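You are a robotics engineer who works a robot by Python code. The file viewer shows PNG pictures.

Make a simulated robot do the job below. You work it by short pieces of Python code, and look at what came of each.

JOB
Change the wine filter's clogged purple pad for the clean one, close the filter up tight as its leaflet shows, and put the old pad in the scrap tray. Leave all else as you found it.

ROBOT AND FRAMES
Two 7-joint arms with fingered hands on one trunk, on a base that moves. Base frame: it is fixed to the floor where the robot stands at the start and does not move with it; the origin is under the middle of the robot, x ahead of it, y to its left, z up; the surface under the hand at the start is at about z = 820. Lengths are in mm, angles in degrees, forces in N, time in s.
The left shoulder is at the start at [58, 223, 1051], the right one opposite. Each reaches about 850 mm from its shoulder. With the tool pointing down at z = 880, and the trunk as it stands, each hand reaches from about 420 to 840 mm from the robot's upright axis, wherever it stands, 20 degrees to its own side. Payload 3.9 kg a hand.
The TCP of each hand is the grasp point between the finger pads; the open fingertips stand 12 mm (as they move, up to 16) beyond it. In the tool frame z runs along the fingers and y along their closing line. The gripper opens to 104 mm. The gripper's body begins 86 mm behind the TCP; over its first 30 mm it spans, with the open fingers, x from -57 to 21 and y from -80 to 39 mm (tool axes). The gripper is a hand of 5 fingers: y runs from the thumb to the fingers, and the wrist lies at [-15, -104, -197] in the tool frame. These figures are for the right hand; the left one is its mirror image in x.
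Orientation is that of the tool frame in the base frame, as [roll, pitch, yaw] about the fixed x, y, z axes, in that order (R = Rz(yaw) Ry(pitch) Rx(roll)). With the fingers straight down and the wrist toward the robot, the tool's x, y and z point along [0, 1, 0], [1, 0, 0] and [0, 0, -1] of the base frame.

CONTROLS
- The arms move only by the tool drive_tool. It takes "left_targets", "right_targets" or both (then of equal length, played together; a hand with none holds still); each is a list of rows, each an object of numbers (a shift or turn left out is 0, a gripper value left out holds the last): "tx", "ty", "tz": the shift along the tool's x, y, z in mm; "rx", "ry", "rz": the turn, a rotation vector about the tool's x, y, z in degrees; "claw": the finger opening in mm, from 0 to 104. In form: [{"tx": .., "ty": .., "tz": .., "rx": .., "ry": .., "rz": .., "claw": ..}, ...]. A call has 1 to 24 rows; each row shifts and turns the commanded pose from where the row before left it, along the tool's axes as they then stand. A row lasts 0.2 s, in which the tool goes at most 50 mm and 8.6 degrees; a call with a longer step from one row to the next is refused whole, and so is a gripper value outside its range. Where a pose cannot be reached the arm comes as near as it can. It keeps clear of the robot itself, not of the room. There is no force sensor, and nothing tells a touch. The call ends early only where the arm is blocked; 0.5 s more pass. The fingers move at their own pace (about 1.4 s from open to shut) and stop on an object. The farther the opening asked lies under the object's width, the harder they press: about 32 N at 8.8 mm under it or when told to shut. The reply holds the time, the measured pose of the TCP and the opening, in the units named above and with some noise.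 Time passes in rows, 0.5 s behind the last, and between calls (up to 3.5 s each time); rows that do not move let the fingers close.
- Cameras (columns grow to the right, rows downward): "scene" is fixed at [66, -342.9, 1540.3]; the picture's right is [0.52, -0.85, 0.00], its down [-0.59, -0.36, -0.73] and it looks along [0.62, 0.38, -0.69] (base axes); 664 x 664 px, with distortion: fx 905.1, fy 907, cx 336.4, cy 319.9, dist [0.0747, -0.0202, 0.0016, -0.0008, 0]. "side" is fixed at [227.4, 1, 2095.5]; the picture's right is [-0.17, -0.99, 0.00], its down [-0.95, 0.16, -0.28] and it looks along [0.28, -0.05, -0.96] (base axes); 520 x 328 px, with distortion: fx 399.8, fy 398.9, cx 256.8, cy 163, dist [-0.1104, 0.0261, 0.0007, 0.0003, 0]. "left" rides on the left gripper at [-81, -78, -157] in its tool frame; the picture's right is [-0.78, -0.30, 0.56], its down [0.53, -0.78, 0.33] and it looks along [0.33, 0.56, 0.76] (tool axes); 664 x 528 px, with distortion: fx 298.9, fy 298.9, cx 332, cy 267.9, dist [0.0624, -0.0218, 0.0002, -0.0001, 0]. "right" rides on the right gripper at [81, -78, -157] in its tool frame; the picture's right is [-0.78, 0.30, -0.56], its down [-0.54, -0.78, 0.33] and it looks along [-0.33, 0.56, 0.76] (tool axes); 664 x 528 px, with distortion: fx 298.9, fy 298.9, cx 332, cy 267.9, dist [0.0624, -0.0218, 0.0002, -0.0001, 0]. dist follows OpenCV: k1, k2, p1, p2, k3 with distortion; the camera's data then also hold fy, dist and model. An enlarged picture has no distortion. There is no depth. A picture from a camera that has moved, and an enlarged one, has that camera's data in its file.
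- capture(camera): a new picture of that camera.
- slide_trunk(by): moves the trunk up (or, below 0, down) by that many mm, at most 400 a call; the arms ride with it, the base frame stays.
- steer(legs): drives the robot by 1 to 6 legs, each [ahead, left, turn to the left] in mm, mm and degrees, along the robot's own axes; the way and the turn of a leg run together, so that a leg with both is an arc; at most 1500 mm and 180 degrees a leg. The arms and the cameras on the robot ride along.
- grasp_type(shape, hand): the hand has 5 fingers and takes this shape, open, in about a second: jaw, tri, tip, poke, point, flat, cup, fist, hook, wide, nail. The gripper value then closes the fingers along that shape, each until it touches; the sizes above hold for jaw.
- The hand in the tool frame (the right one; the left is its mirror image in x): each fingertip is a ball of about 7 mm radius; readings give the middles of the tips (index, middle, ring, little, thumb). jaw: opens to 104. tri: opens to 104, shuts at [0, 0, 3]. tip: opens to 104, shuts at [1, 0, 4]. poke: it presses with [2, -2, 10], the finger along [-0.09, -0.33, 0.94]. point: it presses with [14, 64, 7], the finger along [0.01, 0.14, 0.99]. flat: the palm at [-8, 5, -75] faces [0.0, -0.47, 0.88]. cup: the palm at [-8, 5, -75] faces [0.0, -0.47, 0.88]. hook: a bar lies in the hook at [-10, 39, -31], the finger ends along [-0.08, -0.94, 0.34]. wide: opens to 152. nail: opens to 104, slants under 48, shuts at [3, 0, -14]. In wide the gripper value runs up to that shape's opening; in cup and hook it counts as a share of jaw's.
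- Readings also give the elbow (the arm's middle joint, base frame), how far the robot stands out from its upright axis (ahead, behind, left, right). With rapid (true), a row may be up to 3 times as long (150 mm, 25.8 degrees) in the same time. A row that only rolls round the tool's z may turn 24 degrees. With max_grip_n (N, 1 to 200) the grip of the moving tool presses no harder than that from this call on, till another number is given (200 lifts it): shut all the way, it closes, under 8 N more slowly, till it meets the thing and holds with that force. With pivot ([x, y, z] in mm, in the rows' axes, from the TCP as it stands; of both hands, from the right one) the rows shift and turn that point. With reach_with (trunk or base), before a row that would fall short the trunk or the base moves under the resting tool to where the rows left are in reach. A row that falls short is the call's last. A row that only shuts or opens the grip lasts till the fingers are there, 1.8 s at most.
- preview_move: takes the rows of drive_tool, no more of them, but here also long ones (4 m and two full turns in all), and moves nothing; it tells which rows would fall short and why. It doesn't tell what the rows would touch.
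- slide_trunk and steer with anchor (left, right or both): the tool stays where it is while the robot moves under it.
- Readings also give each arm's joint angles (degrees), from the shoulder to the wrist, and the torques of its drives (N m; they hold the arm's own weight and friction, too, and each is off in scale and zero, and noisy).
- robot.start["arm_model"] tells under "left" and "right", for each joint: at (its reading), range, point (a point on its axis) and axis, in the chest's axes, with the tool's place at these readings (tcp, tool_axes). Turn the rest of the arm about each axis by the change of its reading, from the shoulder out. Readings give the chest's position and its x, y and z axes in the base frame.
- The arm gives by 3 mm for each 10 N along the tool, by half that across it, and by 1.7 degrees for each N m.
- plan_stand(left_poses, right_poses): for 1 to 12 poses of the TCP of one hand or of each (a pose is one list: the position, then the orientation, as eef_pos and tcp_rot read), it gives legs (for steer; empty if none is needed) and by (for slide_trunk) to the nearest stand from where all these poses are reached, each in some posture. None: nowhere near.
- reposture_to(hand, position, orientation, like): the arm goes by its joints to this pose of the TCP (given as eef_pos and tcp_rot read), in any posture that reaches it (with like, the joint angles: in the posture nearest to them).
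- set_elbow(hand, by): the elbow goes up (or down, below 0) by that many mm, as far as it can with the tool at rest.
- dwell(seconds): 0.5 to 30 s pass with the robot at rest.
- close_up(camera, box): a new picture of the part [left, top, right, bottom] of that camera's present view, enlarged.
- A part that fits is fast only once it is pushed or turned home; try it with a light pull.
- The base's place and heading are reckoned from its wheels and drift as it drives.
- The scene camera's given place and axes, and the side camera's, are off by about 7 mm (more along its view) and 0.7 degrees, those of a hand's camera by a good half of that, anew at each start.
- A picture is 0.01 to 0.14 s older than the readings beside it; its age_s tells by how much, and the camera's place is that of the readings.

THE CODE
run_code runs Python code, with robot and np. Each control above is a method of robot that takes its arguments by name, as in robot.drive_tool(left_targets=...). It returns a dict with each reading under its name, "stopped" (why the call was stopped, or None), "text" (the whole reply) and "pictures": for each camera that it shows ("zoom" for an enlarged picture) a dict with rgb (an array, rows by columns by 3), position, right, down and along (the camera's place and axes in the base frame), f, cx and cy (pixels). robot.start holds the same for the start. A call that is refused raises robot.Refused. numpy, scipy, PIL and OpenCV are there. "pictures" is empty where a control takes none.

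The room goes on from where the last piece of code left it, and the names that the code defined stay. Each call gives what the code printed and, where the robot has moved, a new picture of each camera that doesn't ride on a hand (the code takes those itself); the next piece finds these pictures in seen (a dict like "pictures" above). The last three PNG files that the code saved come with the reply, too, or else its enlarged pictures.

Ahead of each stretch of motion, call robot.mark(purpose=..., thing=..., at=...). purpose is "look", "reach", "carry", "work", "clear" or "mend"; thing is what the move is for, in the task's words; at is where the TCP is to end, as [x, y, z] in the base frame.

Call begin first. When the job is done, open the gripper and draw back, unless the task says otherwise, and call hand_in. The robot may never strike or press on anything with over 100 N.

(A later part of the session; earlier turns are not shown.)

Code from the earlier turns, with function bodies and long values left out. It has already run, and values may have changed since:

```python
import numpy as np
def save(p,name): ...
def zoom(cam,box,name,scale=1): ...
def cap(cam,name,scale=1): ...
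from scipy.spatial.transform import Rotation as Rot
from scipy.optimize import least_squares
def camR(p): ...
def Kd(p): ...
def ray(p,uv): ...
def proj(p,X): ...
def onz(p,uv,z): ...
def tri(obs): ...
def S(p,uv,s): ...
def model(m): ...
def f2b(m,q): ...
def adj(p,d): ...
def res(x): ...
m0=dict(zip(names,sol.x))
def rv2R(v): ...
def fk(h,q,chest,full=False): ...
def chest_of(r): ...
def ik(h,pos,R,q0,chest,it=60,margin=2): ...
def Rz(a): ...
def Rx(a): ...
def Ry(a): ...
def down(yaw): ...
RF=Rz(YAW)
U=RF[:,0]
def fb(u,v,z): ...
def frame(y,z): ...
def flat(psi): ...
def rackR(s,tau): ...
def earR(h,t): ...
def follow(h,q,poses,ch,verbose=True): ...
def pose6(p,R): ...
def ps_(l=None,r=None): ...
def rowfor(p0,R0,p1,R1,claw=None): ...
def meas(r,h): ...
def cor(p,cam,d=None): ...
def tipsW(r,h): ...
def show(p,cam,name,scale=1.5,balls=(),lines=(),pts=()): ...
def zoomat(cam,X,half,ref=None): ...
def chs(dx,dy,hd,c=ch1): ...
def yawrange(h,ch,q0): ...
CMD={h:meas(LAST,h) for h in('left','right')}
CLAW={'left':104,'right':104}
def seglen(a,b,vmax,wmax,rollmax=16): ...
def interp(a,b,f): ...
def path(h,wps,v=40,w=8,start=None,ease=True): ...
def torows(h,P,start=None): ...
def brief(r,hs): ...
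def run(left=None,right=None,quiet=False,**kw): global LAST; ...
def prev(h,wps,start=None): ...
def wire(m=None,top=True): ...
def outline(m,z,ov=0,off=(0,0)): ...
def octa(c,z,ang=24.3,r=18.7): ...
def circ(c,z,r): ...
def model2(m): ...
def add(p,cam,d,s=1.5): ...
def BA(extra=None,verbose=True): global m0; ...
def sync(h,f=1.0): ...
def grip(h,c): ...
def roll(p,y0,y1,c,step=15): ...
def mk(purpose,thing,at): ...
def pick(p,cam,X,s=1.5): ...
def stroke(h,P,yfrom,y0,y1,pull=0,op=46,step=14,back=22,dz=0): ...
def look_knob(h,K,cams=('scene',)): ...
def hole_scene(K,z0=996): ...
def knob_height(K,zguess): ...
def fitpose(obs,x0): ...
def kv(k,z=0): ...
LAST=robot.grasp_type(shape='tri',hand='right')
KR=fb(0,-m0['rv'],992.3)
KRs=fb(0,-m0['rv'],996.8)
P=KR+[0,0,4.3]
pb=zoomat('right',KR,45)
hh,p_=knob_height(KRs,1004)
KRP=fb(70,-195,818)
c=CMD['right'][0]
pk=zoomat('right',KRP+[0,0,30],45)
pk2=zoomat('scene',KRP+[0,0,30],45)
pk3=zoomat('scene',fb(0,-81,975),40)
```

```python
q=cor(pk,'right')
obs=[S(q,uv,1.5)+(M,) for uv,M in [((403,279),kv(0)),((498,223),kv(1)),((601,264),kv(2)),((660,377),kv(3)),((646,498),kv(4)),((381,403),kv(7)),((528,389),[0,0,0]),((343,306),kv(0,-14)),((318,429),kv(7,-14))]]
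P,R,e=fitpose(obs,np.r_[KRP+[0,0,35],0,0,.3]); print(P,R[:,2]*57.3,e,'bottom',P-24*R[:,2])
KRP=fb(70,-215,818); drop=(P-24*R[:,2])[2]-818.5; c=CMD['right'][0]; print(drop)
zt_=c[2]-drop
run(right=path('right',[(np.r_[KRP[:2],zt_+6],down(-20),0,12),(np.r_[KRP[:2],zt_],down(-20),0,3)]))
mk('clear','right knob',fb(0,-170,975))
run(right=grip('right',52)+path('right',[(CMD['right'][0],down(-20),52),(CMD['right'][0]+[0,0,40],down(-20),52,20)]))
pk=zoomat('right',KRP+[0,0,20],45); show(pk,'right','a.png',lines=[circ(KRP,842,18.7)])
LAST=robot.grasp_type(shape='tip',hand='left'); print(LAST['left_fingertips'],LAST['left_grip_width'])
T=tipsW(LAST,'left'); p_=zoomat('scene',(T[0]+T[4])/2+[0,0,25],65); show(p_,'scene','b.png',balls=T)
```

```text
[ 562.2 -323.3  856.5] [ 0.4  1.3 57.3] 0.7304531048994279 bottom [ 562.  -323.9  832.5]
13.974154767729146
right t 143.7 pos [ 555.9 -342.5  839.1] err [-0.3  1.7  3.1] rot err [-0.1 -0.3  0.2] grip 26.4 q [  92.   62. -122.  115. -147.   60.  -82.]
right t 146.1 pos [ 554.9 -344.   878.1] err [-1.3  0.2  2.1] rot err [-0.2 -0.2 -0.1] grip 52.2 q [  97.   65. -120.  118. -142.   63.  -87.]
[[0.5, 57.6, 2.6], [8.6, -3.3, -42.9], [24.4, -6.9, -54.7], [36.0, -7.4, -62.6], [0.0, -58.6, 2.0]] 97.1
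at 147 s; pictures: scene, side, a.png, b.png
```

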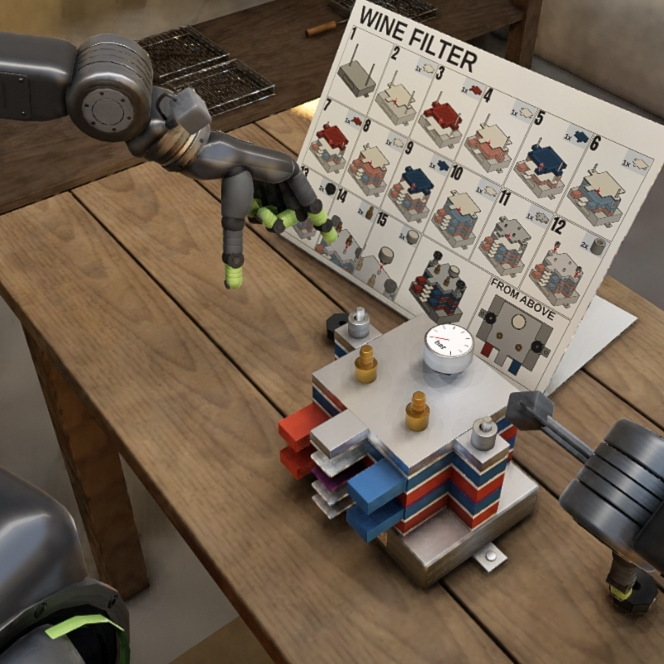

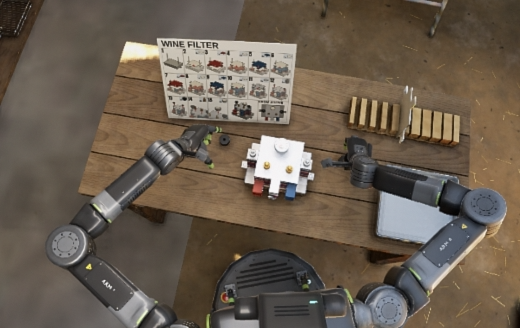

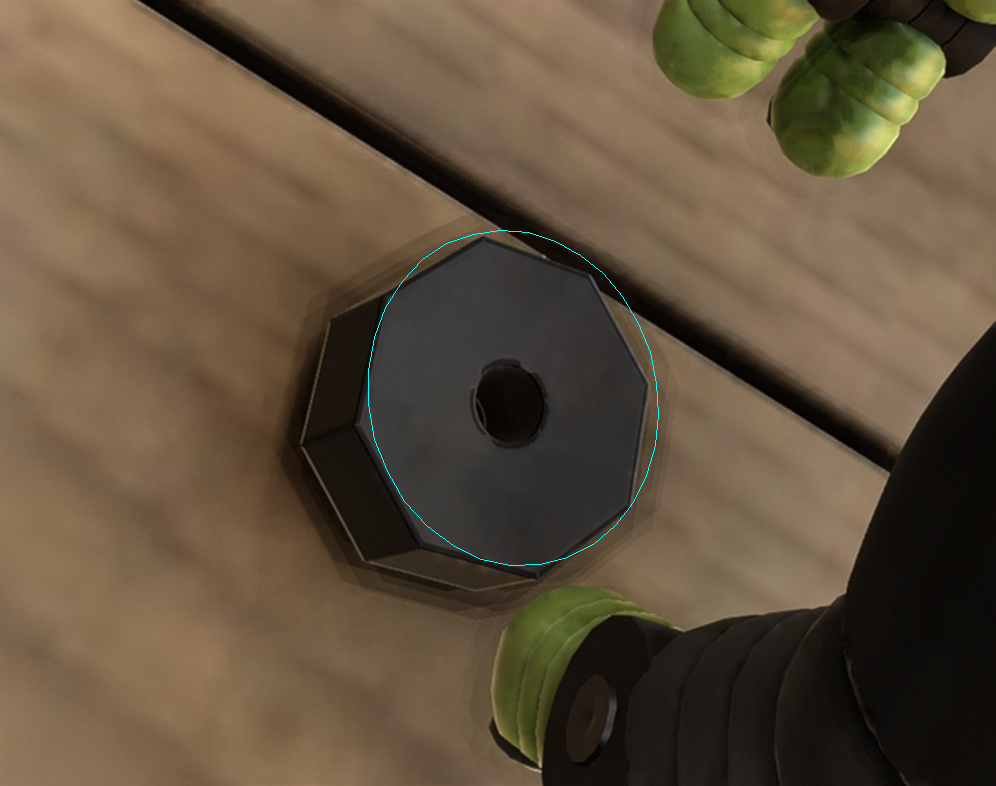

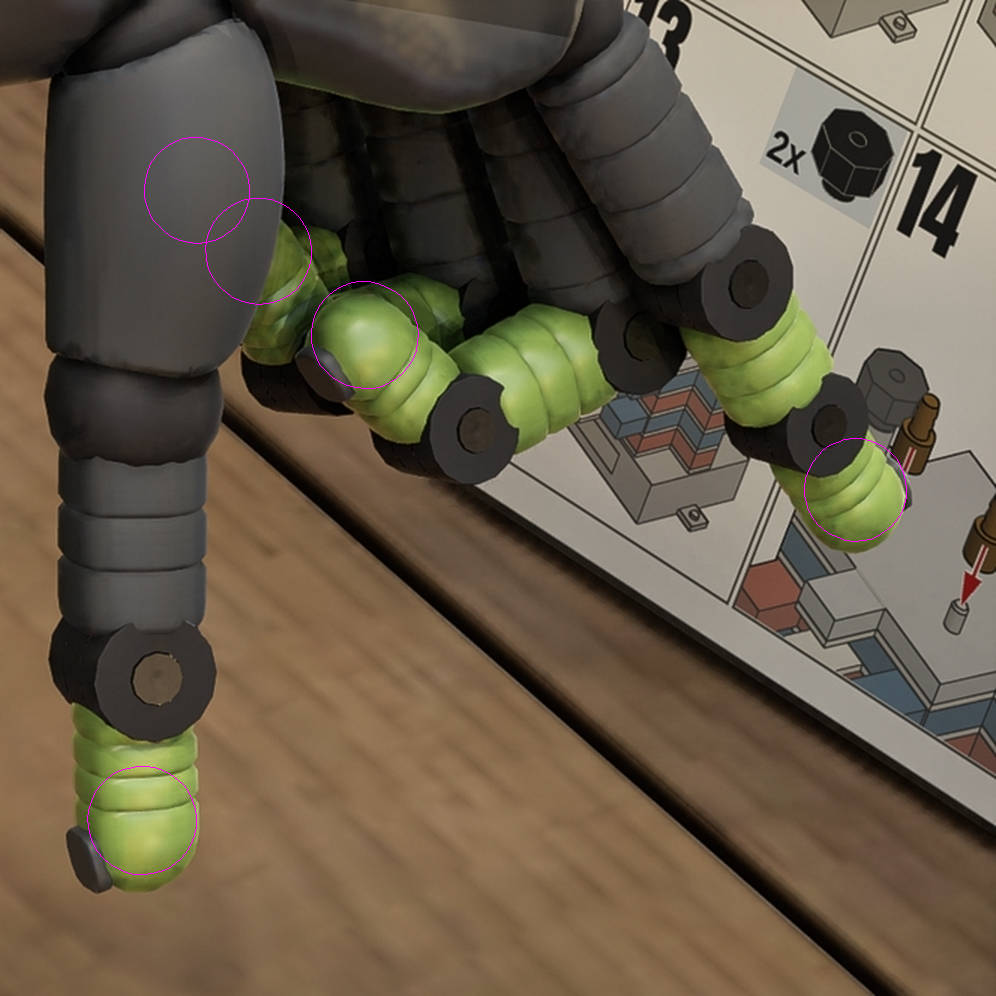

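```python
KRTAB=onz(*S(cor(pk,'right'),(509,404),1.5),842.5); print(KRTAB)
TILT=32; SG={'left':1,'right':-1}
def earpose(h,u0=0,v0=0,zb=911.7,back=0,vv=90):
    R=earR(h,TILT); return (fb(u0,v0+SG[h]*vv,zb)-(3+back)*R[:,2],R)
sync('right',1); sync('left',1)
PU,PV=-72,300
W={h:[earpose(h,back=35),earpose(h),earpose(h,zb=1005),earpose(h,PU,PV,1005),earpose(h,PU,PV,828)] for h in SG}
r=robot.preview_move(**{h+'_targets':torows(h,[w+(None,) for w in W[h]]) for h in SG}); print(r['text'])
ch=chest_of(LAST)
for h in SG: follow(h,LAST[h+'_joint angles'],[(str(i),)+w for i,w in enumerate(W[h])],ch)
```

```text
[ 554.7 -342.6  842.5]
every row is in reach
left fingertips at the last pose, as now bent (base frame): [[689.0, 252.0, 828.0], [644.0, 305.0, 866.0], [647.0, 323.0, 864.0], [651.0, 335.0, 864.0], [581.0, 292.0, 829.0]]
right fingertips at the last pose, as now bent (base frame): [[605.0, 102.0, 828.0], [600.0, 88.0, 820.0], [546.0, 59.0, 861.0], [541.0, 48.0, 861.0], [539.0, 118.0, 824.0]]
   0 [  89.   37. -103.   98.   76.  -29.   59.] err 0.000 worst 0.000 elbow [ 391.  380. 1177.] wrist [ 547.  131. 1103.]
   1 [  85.   34. -103.   97.   68.  -28.   65.] err 0.000 worst 0.000 elbow [ 398.  367. 1159.] wrist [ 541.  114. 1074.]
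   2 [  95.   36. -100.  101.   80.  -35.   62.] err 0.000 worst 0.000 elbow [ 394.  376. 1209.] wrist [ 541.  114. 1167.]
   3 [ 87.  64. -88.  79. 124. -53.  -7.] err 0.000 worst 0.000 elbow [ 282.  483. 1181.] wrist [ 578.  420. 1167.]
   4 [ 66.  56. -86.  66. 133. -42. -29.] err 0.000 worst 0.000 elbow [ 300.  458. 1106.] wrist [578. 420. 990.]
   0 [  93.   70. -112.  133. -151.   50.  -61.] err 0.000 worst 0.000 elbow [ 247. -549. 1189.] wrist [ 388. -295. 1103.]
   1 [  88.   65. -113.  130. -158.   51.  -55.] err 0.000 worst 0.000 elbow [ 274. -536. 1176.] wrist [ 395. -278. 1074.]
   2 [ 102.   68. -108.  135. -137.   56.  -65.] err 0.000 worst 0.000 elbow [ 258. -544. 1214.] wrist [ 395. -278. 1167.]
   3 [  97.    7. -100.  104. -136.   77.  -42.] err 0.000 worst 0.000 elbow [ 445. -270. 1220.] wrist [ 432.   29. 1167.]
   4 [  79.    3. -113.   92. -157.   68.  -33.] err 0.000 worst 0.000 elbow [ 436. -248. 1113.] wrist [432.  29. 990.]
at 149 s; pictures: scene, side
```

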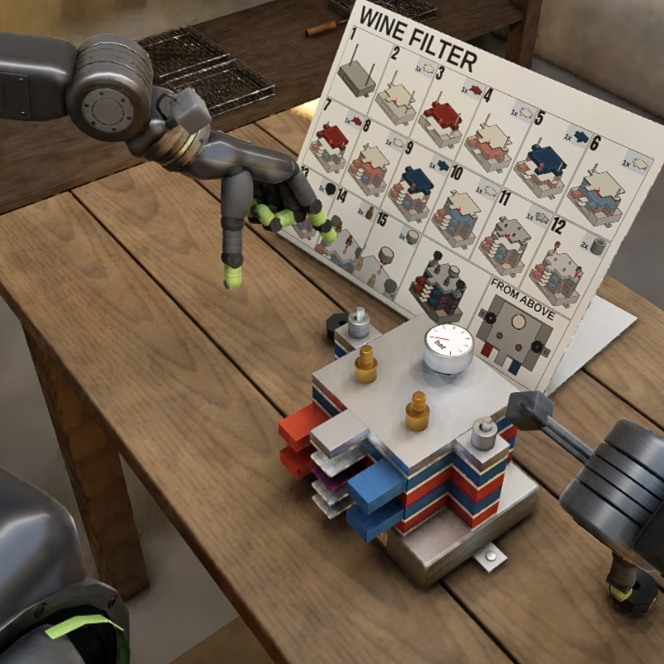

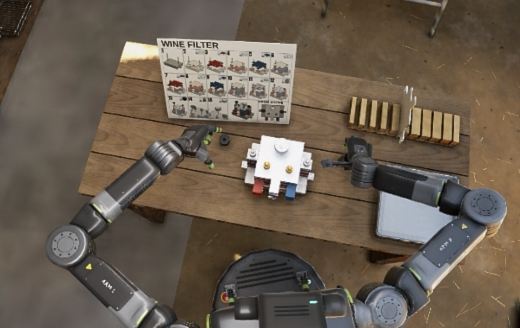

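```python
mk('reach','ears of the upper red plate',earpose('right')[0])
LAST=robot.grasp_type(shape='tip',hand='right'); CLAW['right']=CLAW['left']=100
Rr=path('right',[(fb(25,-165,935),earR('right',24),62,25),earpose('right',back=30)+(52,18)])
Ll=path('left',[earpose('left',back=30)+(52,15)])
run(left=Ll,right=Rr)
def ears(m=None,z=(918.5,902.4),u0=0,v0=0):
    return [outline(m0,zz,ov=50,off=(u0,v0)) for zz in z]
for h,nm in(('left','a'),('right','b')):
    print(LAST[h+'_fingertips'])
    p_=zoomat(h,fb(0,SG[h]*85,930),60); show(p_,h,nm+'.png',balls=tipsW(LAST,h)[[0,4]],lines=[wire()]+ears()[:1]); globals()['pe_'+h]=p_
p_=zoomat('scene',fb(0,-95,930),55); show(p_,'scene','c.png',balls=tipsW(LAST,'right')[[0,4]],lines=ears())
```

```text
left t 152.2 pos [603.6 -19.1 940.5] err [ 0.6 -1.6  0.8] rot err [-0.1  0.1 -0. ] grip 48.9 q [  89.   37. -103.   99.   75.  -30.   60.]
right t 152.2 pos [ 529.5 -217.4  935.8] err [ 1.4  1.6 -3.9] rot err [-0.2  0.1 -0.2] grip 51.0 q [  95.   68. -114.  133. -152.   51.  -58.]
[[-0.5, 31.3, 4.0], [9.2, -3.4, -48.0], [24.4, -6.9, -54.7], [36.0, -7.4, -62.6], [0.0, -33.0, 3.3]]
[[0.4, 33.3, 3.8], [-8.9, -4.7, -46.7], [-25.5, -6.8, -55.6], [-35.8, -8.1, -62.7], [0.0, -33.8, 3.3]]
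at 152 s; pictures: scene, side, a.png, b.png, c.png
```

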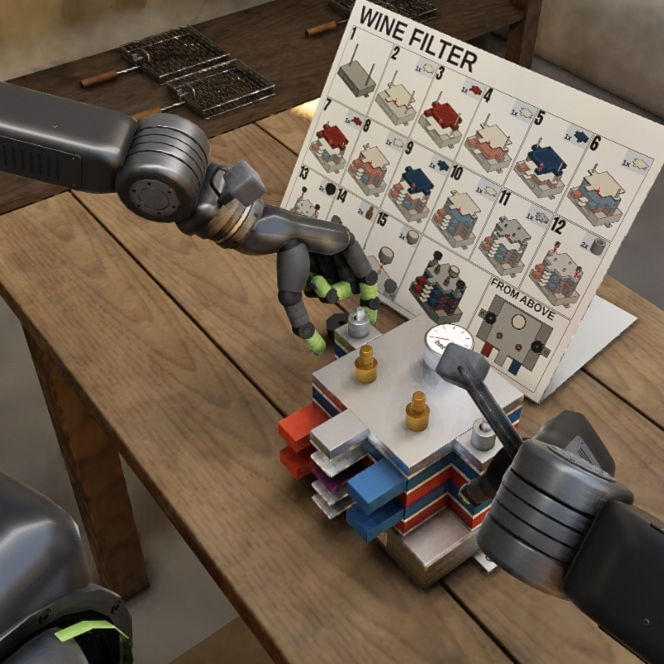

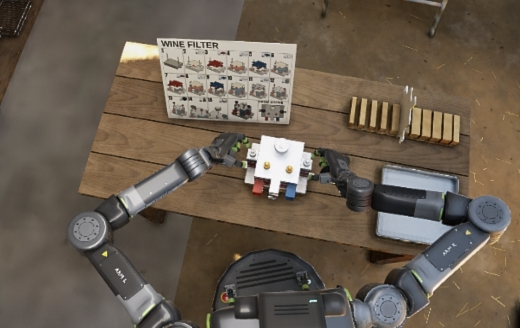

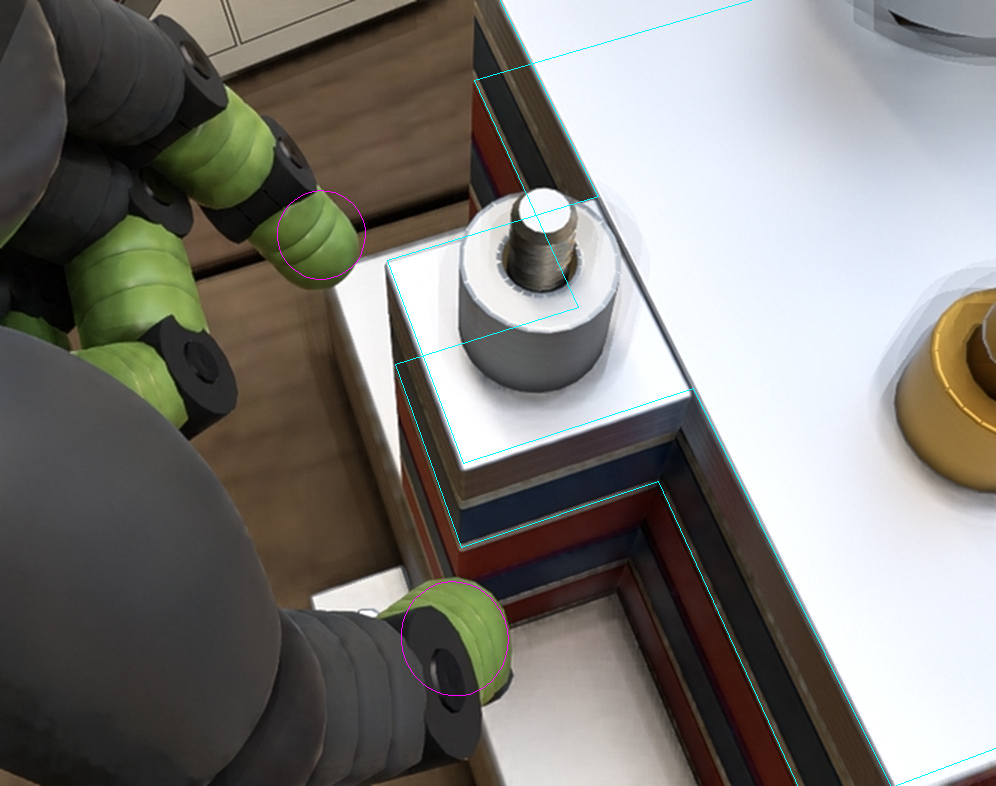

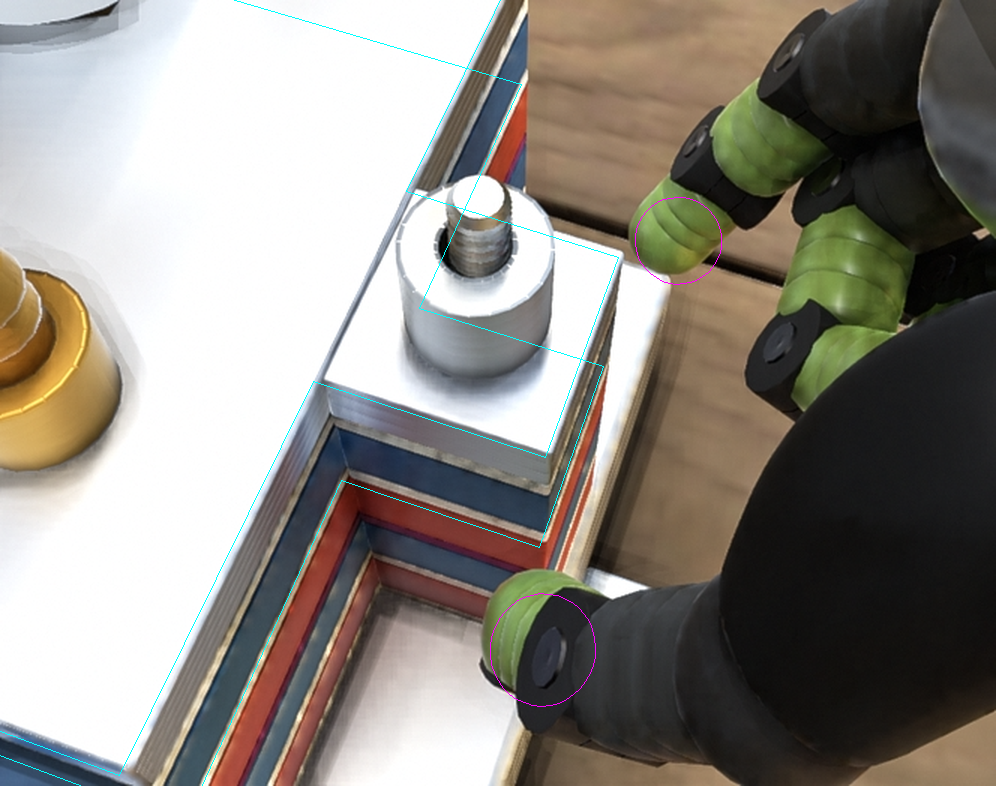

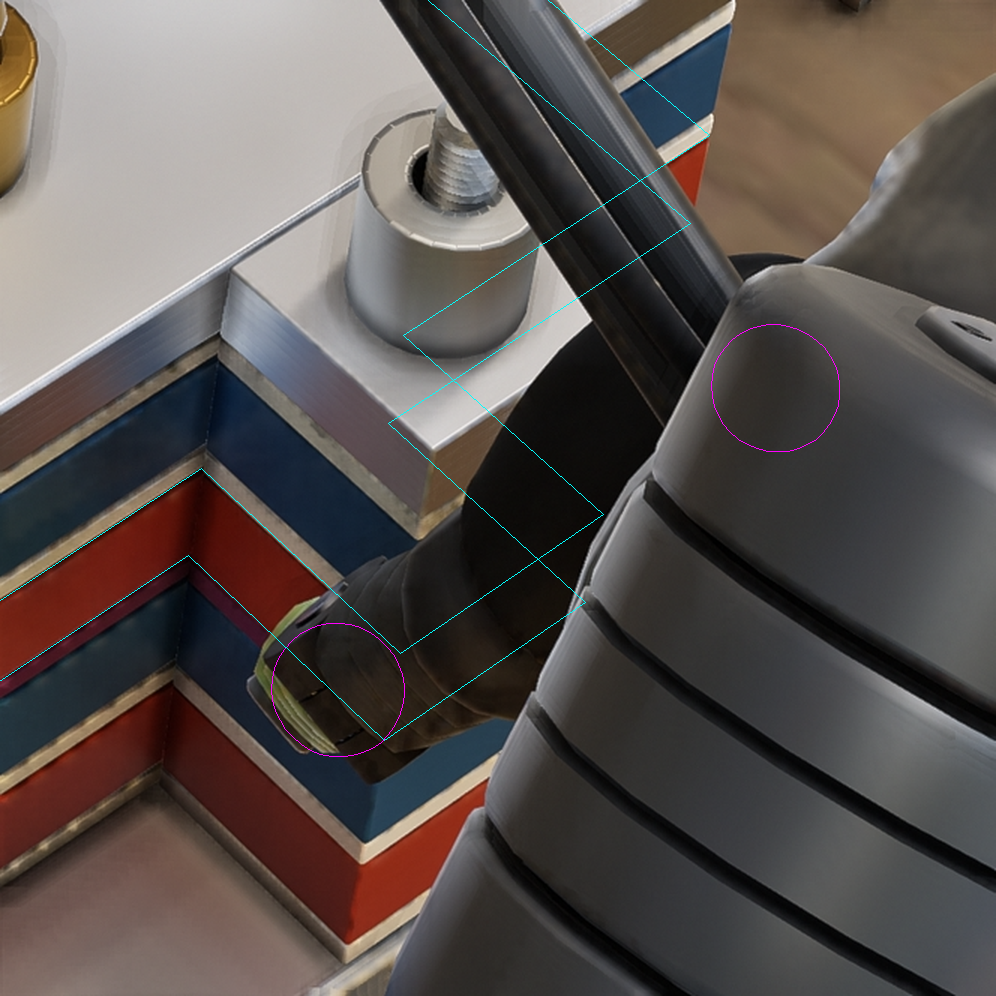

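```python
MOUNT={'left':np.array([-81,-78,-157.]),'right':np.array([81,-78,-157.])}
for h in SG:
    p,R=meas(LAST,h); pe=globals()['pe_'+h]
    print(h,R.T@(np.array(pe['position'])-p), (camR(pe)@R).round(3).tolist())
for n,pp,h in(('l0',robot.start['pictures']['left'],'left'),('r0',robot.start['pictures']['right'],'right')):
    p,R=meas(robot.start,h); print(n,R.T@(np.array(pp['position'])-p),(camR(pp)@R).round(3).tolist())
```

```text
left [ -81.7  -79.1 -157.5] [[-0.776, -0.295, 0.558], [0.535, -0.777, 0.333], [0.336, 0.557, 0.76]]
right [  82.7  -77.  -156.4] [[-0.775, 0.299, -0.557], [-0.537, -0.775, 0.332], [-0.332, 0.556, 0.762]]
l0 [ -80.7  -77.8 -156.2] [[-0.776, -0.296, 0.557], [0.535, -0.777, 0.333], [0.334, 0.556, 0.761]]
r0 [  82.1  -77.7 -156.9] [[-0.775, 0.297, -0.558], [-0.537, -0.776, 0.332], [-0.334, 0.557, 0.76]]
at 152 s; pictures: none, as the robot has not moved
```

```python
def est(h):
    """TCP from the reading and from the camera's stated place, averaged"""
    p,R=meas(LAST,h); c=np.array(robot.capture(camera=h)['pictures'][h]['position'])
    return (p+c-R@MOUNT[h])/2,R
def sync(h,f=1.0):
    p,R=est(h); CMD[h]=(CMD[h][0]+f*(p-CMD[h][0]),CMD[h][1])
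def b2f(X):
    d=np.array(X,float)-[m0['cx'],m0['cy'],0]; return d@RF
for h in SG: sync(h,.8)
run(**{h:path(h,[earpose(h)+(46,10)]) for h in SG})
for h,nm in(('left','a'),('right','b')):
    p,R=est(h); print(h,'ball mid',b2f(p+3.3*R[:,2]),LAST[h+'_fingertips'])
    p_=zoomat(h,fb(0,SG[h]*85,925),45); show(p_,h,nm+'.png',balls=tipsW(LAST,h)[[0,4]],lines=[wire()]+ears()[:1]); globals()['pe_'+h]=p_
p_=zoomat('scene',fb(0,-95,920),45); show(p_,'scene','c.png',balls=tipsW(LAST,'right')[[0,4]],lines=ears())
```

```text
left t 153.7 pos [599.6 -33.5 914.4] err [ 2.1 -1.1  0.2] rot err [-0.1 -0.  -0. ] grip 46.1 q [  86.   35. -103.   98.   69.  -29.   65.]
right t 153.7 pos [ 532.8 -203.3  915.4] err [-0.8  0.8  1.2] rot err [-0.2  0.1 -0.2] grip 46.5 q [  90.   65. -114.  131. -158.   52.  -54.]
left ball mid [  2.3  89.8 911.3] [[0.0, 30.7, 4.1], [9.4, -4.0, -46.6], [24.4, -6.9, -54.7], [36.0, -7.4, -62.6], [0.6, -30.3, 2.8]]
right ball mid [  0.4 -89.3 913.2] [[-0.7, 29.6, 4.0], [-8.9, -4.7, -46.7], [-25.5, -6.8, -55.6], [-35.7, -7.9, -61.0], [0.2, -30.9, 3.0]]
at 154 s; pictures: scene, side, a.png, b.png, c.png
```

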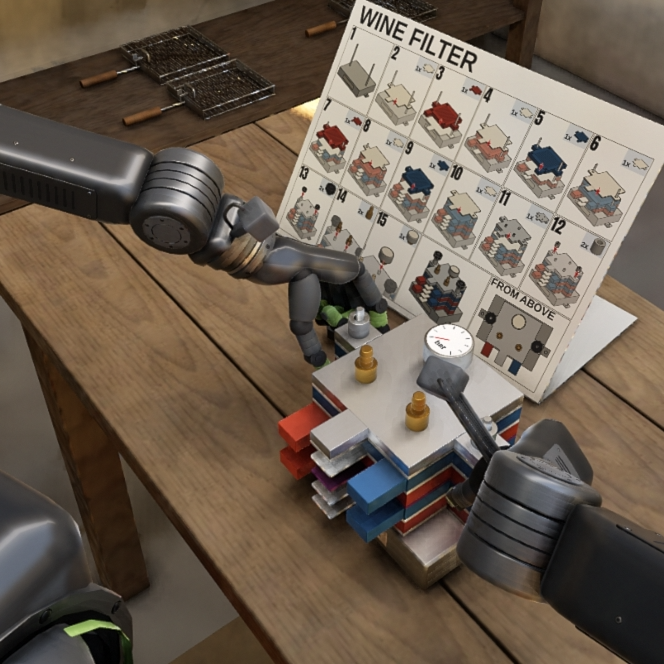

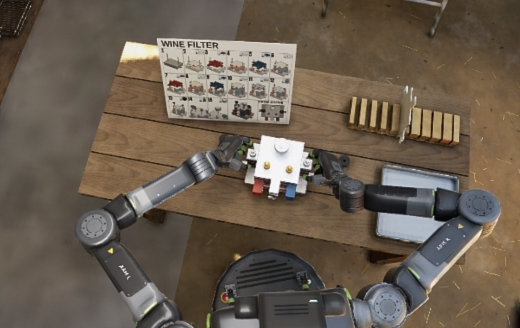

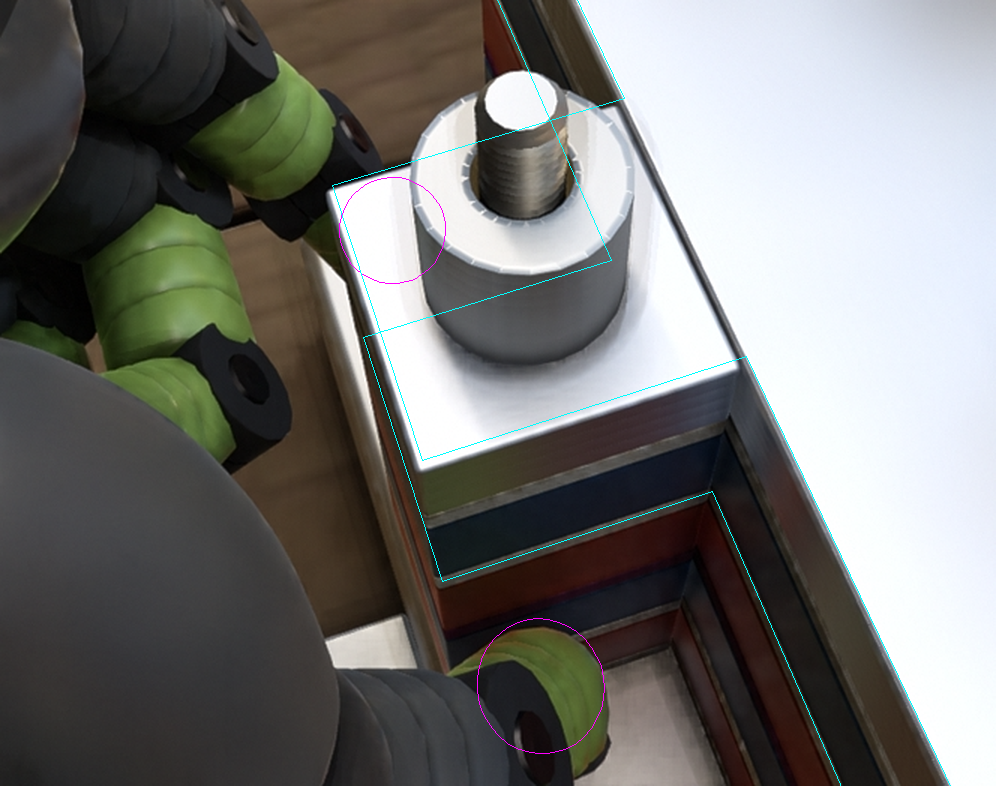

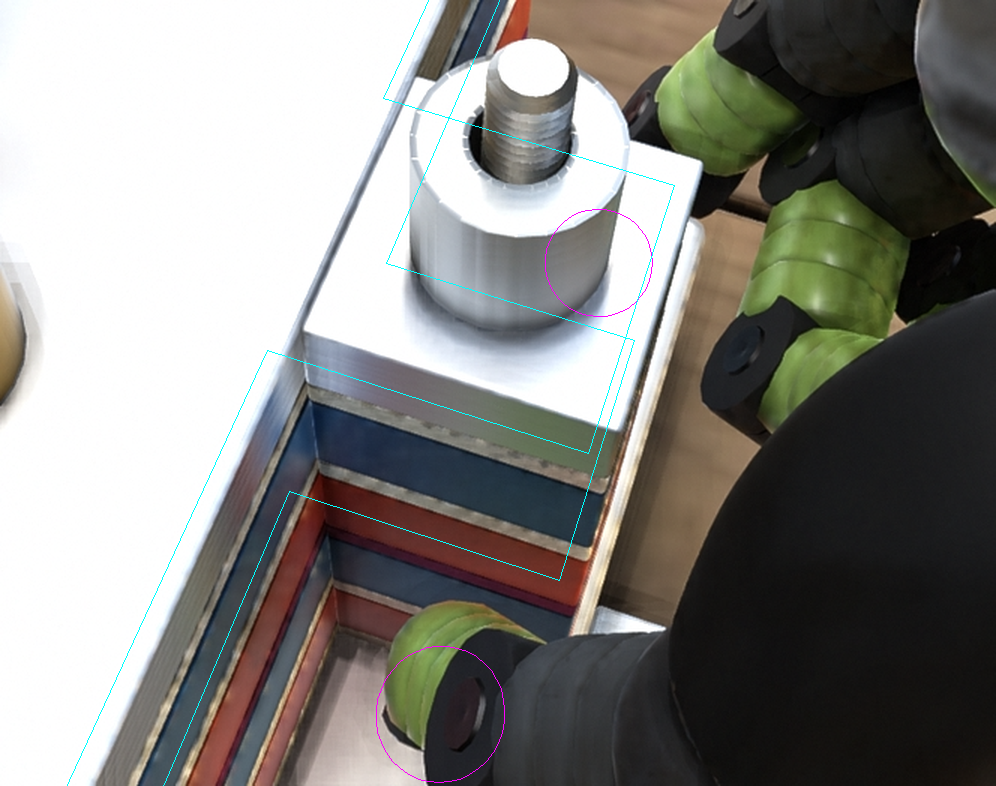

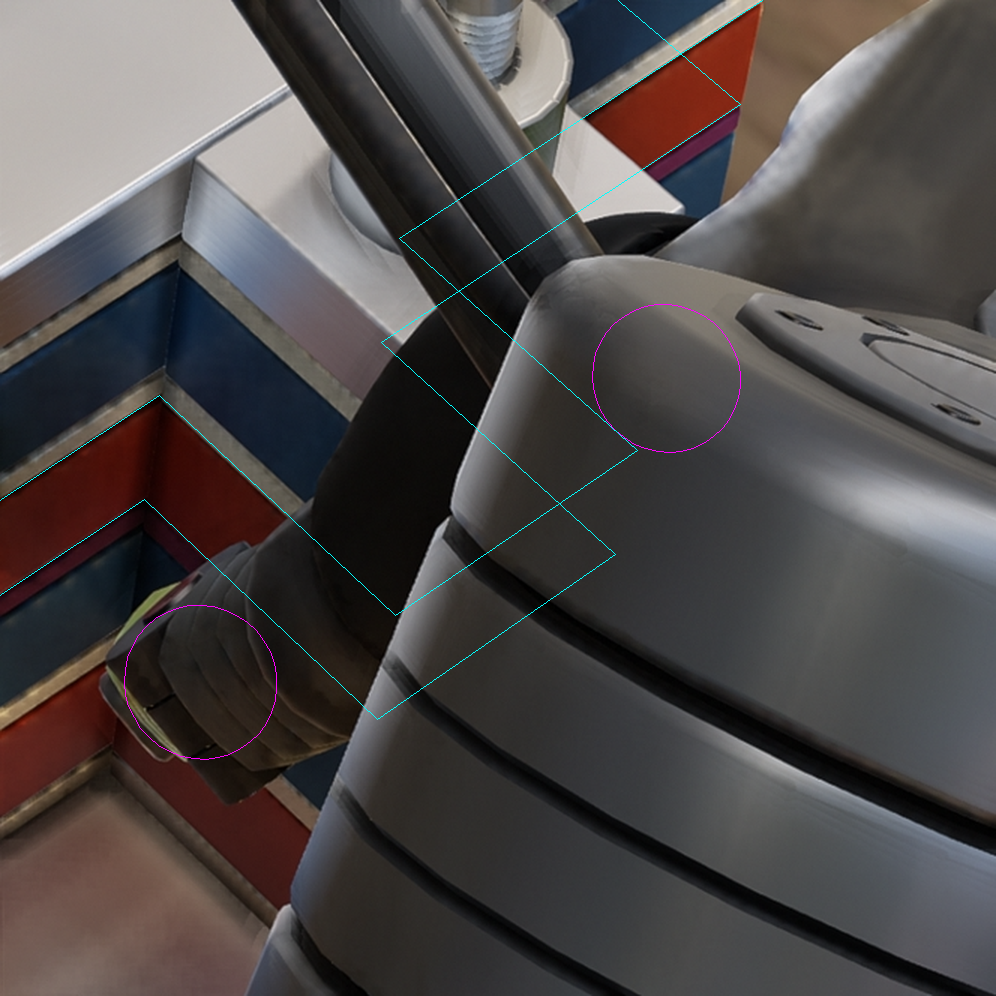

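```python
for h in SG:
    p,R=meas(LAST,h); pe=globals()['pe_'+h]
    print(h,R.T@(np.array(pe['position'])-p), np.degrees(Rot.from_matrix(camR(pe)@R@(camR(robot.start['pictures'][h])@meas(robot.start,h)[1]).T).as_rotvec()).round(2).tolist())
MR={h:camR(robot.start['pictures'][h])@meas(robot.start,h)[1] for h in SG}
def locate(h,p,pts,s=1.5,verbose=True):
    """pts: list of (uv, world point). returns true TCP pos, R and the refitted picture"""
    q0=cor(p,h); X=np.array([x for _,x in pts],float); uv=np.array([S(p,u,s)[1] for u,_ in pts])
    def f(d):
        q=adj(q0,d); dist=np.linalg.norm(X-q['position'],axis=1)[:,None]
        return np.r_[((proj(q,X)-uv)*dist/p['f']/.35).ravel(),d[:3]/2.5,d[3:]/.12]
    so=least_squares(f,np.zeros(6)); d=so.x
    qn=adj(p,d)   # nominal camera moved by the same amount
    R=camR(qn).T@MR[h]; tcp=np.array(qn['position'])-R@MOUNT[h]
    if verbose: print(h,'shift',d.round(2).tolist(),'rms %.2f'%(np.sqrt(np.mean(so.fun[:-6]**2))*.35),'tcp',tcp,'reading',LAST[h+'_eef_pos'],'cmd',CMD[h][0])
    return tcp,R,qn
e,a,el=m0['e'],m0['a'],m0['el']
tR,RR,qR=locate('right',pe_right,[((622,429),fb(-e,-a-el,954)),((305,329),fb(-e,-a,954)),((702,160),fb(e,-a-el,954)),((589,558),fb(-e,-a-el,918.5)),((320,474),fb(-e,-a,918.5)),((336,624),fb(-e,-a,863)),((533,67),fb(0,-81.8,983.6))])
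tL,RL,qL=locate('left',pe_left,[((421,470),fb(-e,a+el,954)),((739,365),fb(-e,a,954)),((328,190),fb(e,a+el,954)),((440,585),fb(-e,a+el,918.5)),((706,495),fb(-e,a,918.5)),((672,648),fb(-e,a,863)),((522,100),fb(0,81.8,983.6))])
print(b2f(tL+3.3*RL[:,2]),b2f(tR+3.3*RR[:,2]))
show(qR,'right','b.png',balls=tR+np.array([[0,30,3.8],[0,-30.5,3.]])@RR.T,lines=[wire()]+ears()[:1])
show(qL,'left','a.png',balls=tL+np.array([[0,30,3.8],[0,-30.5,3.]])@RL.T,lines=[wire()]+ears()[:1])
```

```text
left [ -80.2  -78.2 -156.8] [0.22, 0.06, -0.05]
right [  81.8  -75.2 -158. ] [0.03, 0.04, -0.02]
right shift [-2.0, 3.16, -1.04, 0.05, -0.02, -0.05] rms 0.20 tcp [ 533.5 -200.7  915.6] reading [532.8, -203.3, 915.4] cmd [ 533.6 -204.1  914.2]
left shift [0.23, -0.58, -0.65, -0.17, -0.08, 0.04] rms 0.44 tcp [599.8 -33.4 913.1] reading [599.6, -33.5, 914.4] cmd [597.5 -32.4 914.2]
[  2.5  89.7 910.3] [ -1.3 -86.7 912.8]
at 154 s; pictures: b.png, a.png
```

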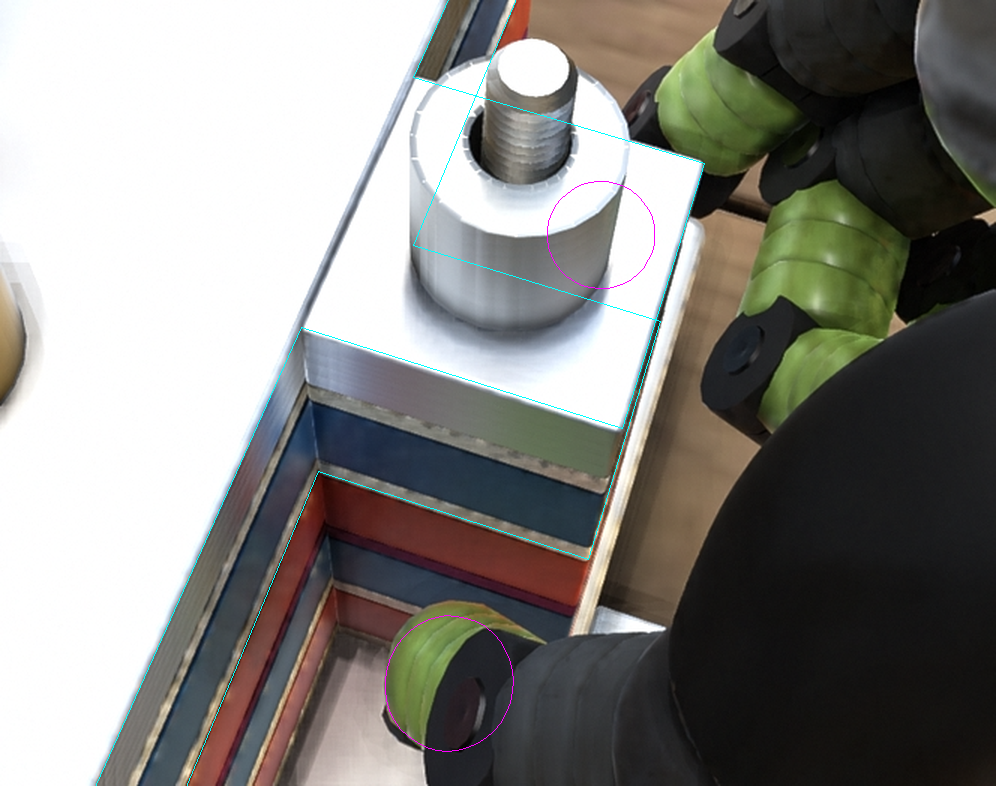

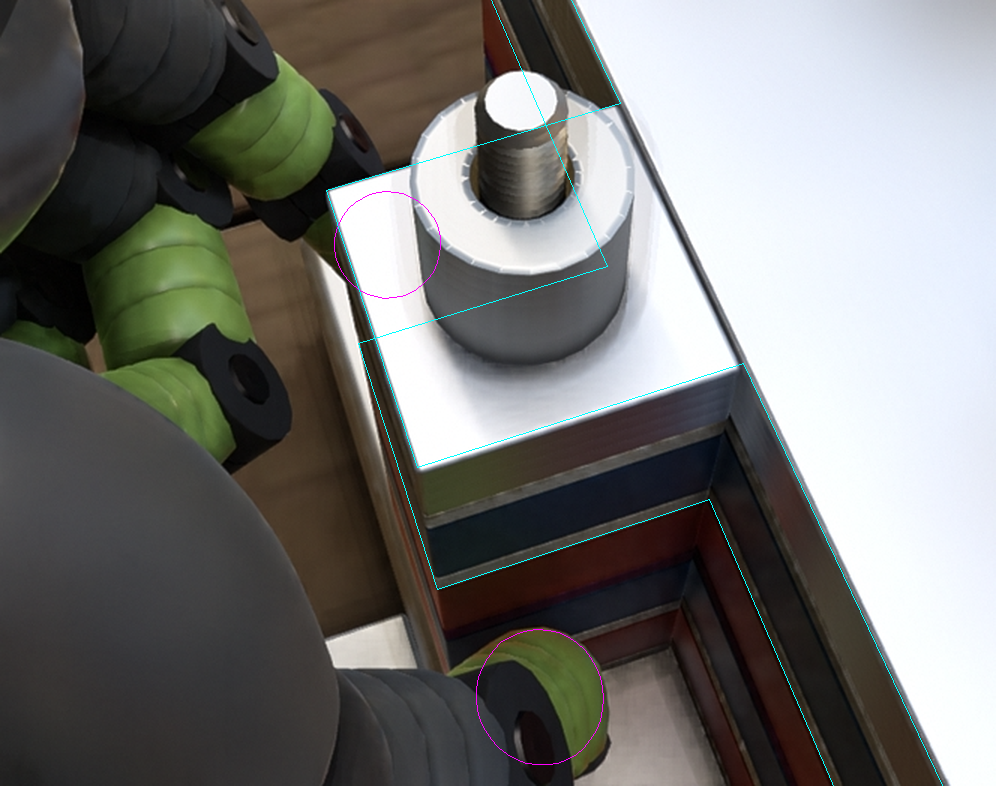

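```python
def resync(h,true): CMD[h]=(np.array(true,float),CMD[h][1])
resync('left',(tL+meas(LAST,'left')[0])/2); resync('right',(tR+meas(LAST,'right')[0])/2+.4*U)
run(**{h:[earpose(h)+(42,),earpose(h)+(42,),earpose(h)+(0,)] for h in SG},max_grip_n=16)
print(LAST['left_fingertips'],LAST['right_fingertips']); tq0={h:np.array(LAST[h+'_joint torques']) for h in SG}
for h,nm in(('left','a'),('right','b')):
    p_=zoomat(h,fb(0,SG[h]*85,925),45); show(p_,h,nm+'.png'); globals()['pg_'+h]=p_
p_=zoomat('scene',fb(-20,-70,920),60); show(p_,'scene','c.png',balls=tipsW(LAST,'right')[[0,4]])
```

```text
left t 155.7 pos [600.1 -27.6 918.4] err [2.6 4.8 4.2] rot err [ 0.  -0.3  0.4] grip 18.7 q [  86.   36. -102.   98.   68.  -29.   65.]
right t 155.7 pos [ 532.4 -210.   918. ] err [-1.2 -5.9  3.8] rot err [-0.3 -0.2 -0.4] grip 14.2 q [  91.   66. -114.  132. -157.   52.  -55.]
[[-1.0, 17.3, 4.7], [9.2, -2.1, -46.0], [25.8, -7.4, -55.3], [37.2, -7.6, -62.0], [0.0, -21.3, 2.7]] [[0.3, 15.9, 4.7], [-7.9, -3.0, -45.6], [-25.1, -7.0, -56.4], [-35.7, -7.9, -61.0], [-1.5, -23.3, 4.3]]
at 157 s; pictures: scene, side, a.png, b.png, c.png
```

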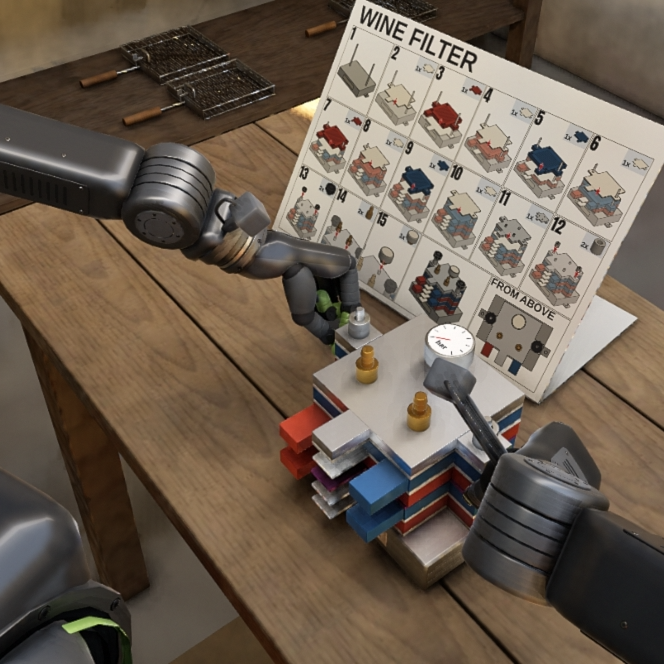

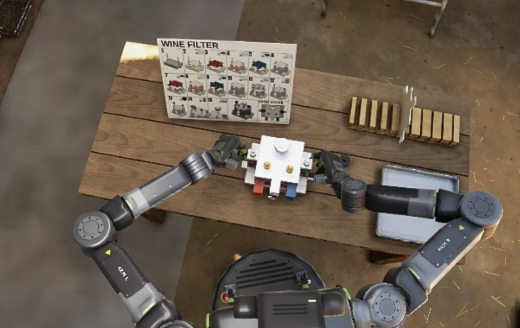

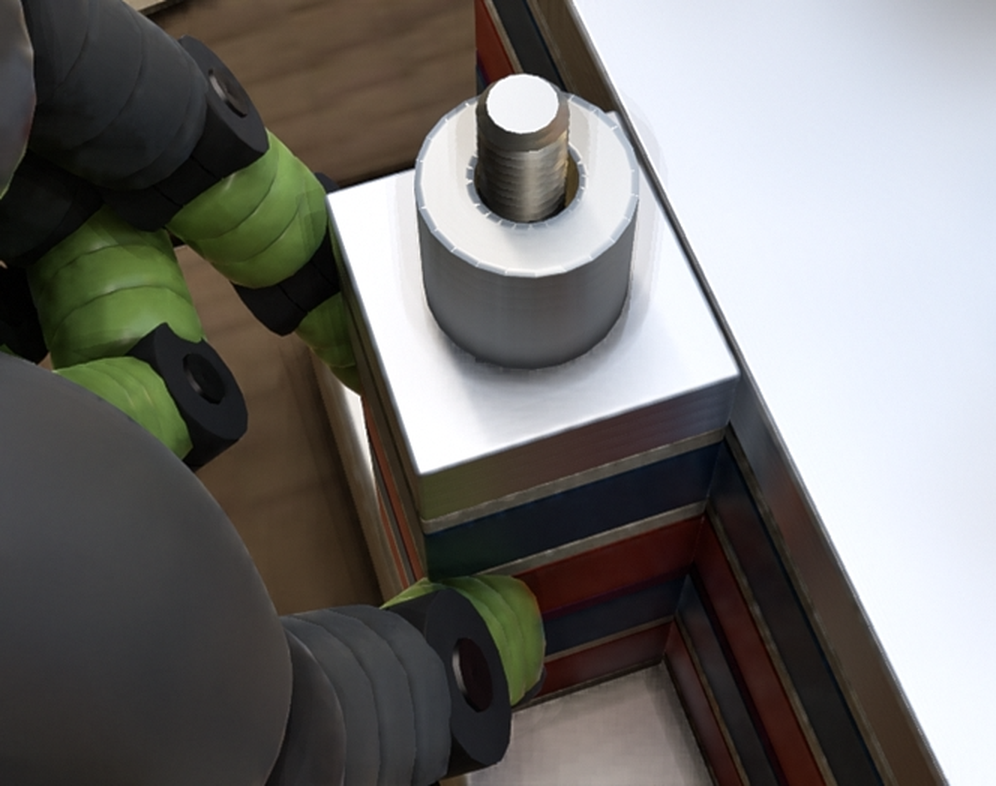

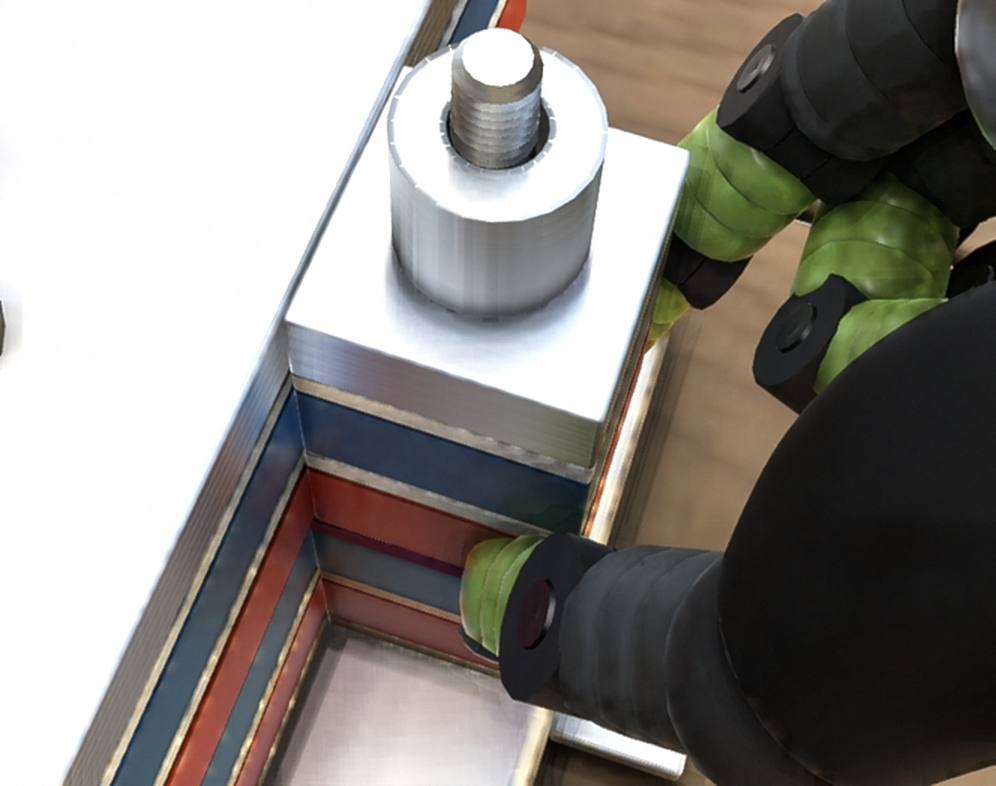

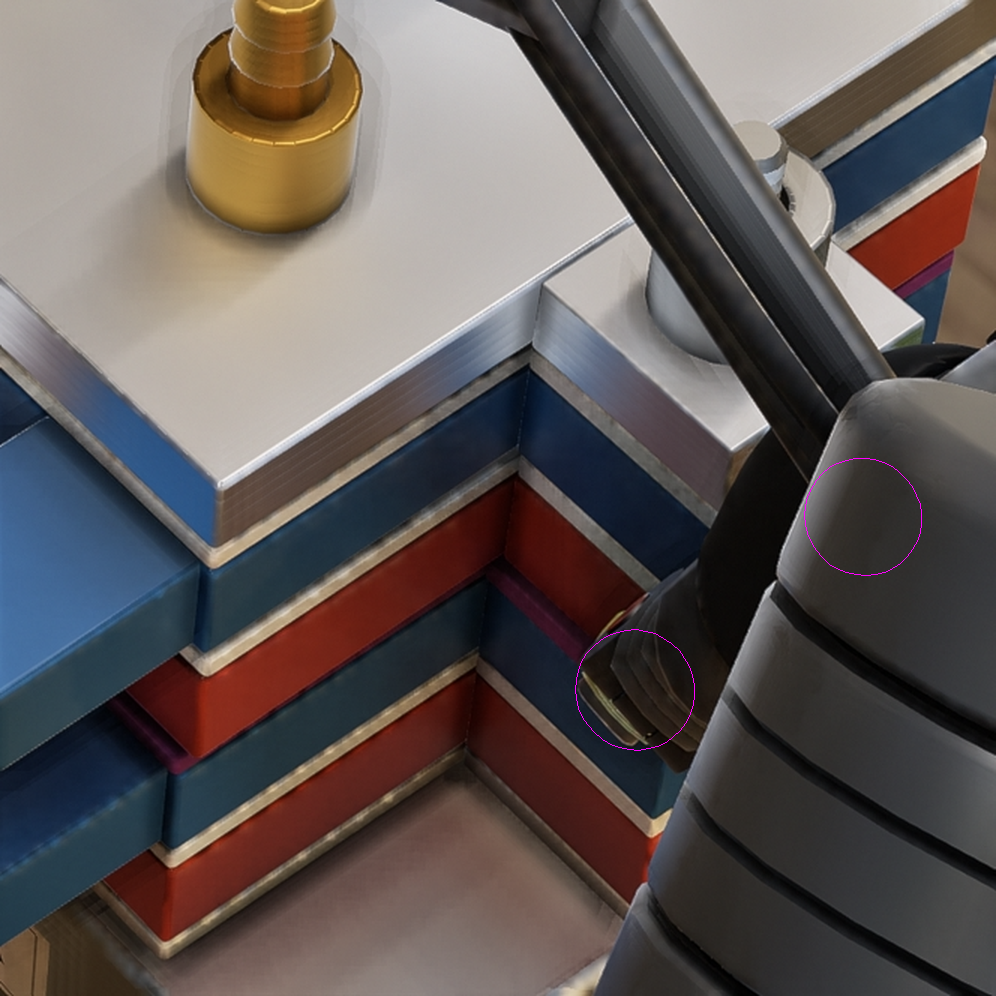

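```python
print(tq0)
tR2,RR2,qR2=locate('right',pg_right,[((602,420),fb(-e,-a-el,954)),((287,319),fb(-e,-a,954)),((690,152),fb(e,-a-el,954)),((306,468),fb(-e,-a,918.5))])
tL2,RL2,qL2=locate('left',pg_left,[((421,474),fb(-e,a+el,954)),((739,375),fb(-e,a,954)),((328,195),fb(e,a+el,954)),((703,513),fb(-e,a,918.5))])
for h,t_,R_ in(('left',tL2,RL2),('right',tR2,RR2)): print(h,b2f(t_+np.array(LAST[h+'_fingertips'])[[0,4]]@R_.T))
pa=zoomat('side',fb(0,0,930),80); show(pa,'side','a.png',scale=2.5)
pb=zoomat('scene',fb(0,100,930),45); show(pb,'scene','b.png',balls=tipsW(LAST,'left')[[0,4]])
pc_=zoomat('left',fb(0,105,925),25); show(pc_,'left','c.png')
```

```text
{'left': array([ 9.5, -5. ,  4.5,  4.6,  0.5,  1. , -0.1]), 'right': array([ 6.1, -4.4,  3.4,  3.7,  0.1, -1.8, -0.2])}
right shift [-2.62, 1.87, -1.42, 0.01, -0.0, -0.01] rms 0.25 tcp [ 533.5 -206.6  915.8] reading [532.4, -210.0, 918.0] cmd [ 533.6 -204.1  914.2]
left shift [0.51, -1.56, 0.79, -0.05, 0.0, 0.04] rms 0.29 tcp [599.5 -28.7 918.9] reading [600.1, -27.6, 918.4] cmd [597.5 -32.4 914.2]
left [[ 17.9  92.5 915.5]
 [-20.7  94.2 916.6]]
right [[ 16.7 -91.5 912. ]
 [-22.5 -92.7 911.3]]
at 157 s; pictures: a.png, b.png, c.png
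```

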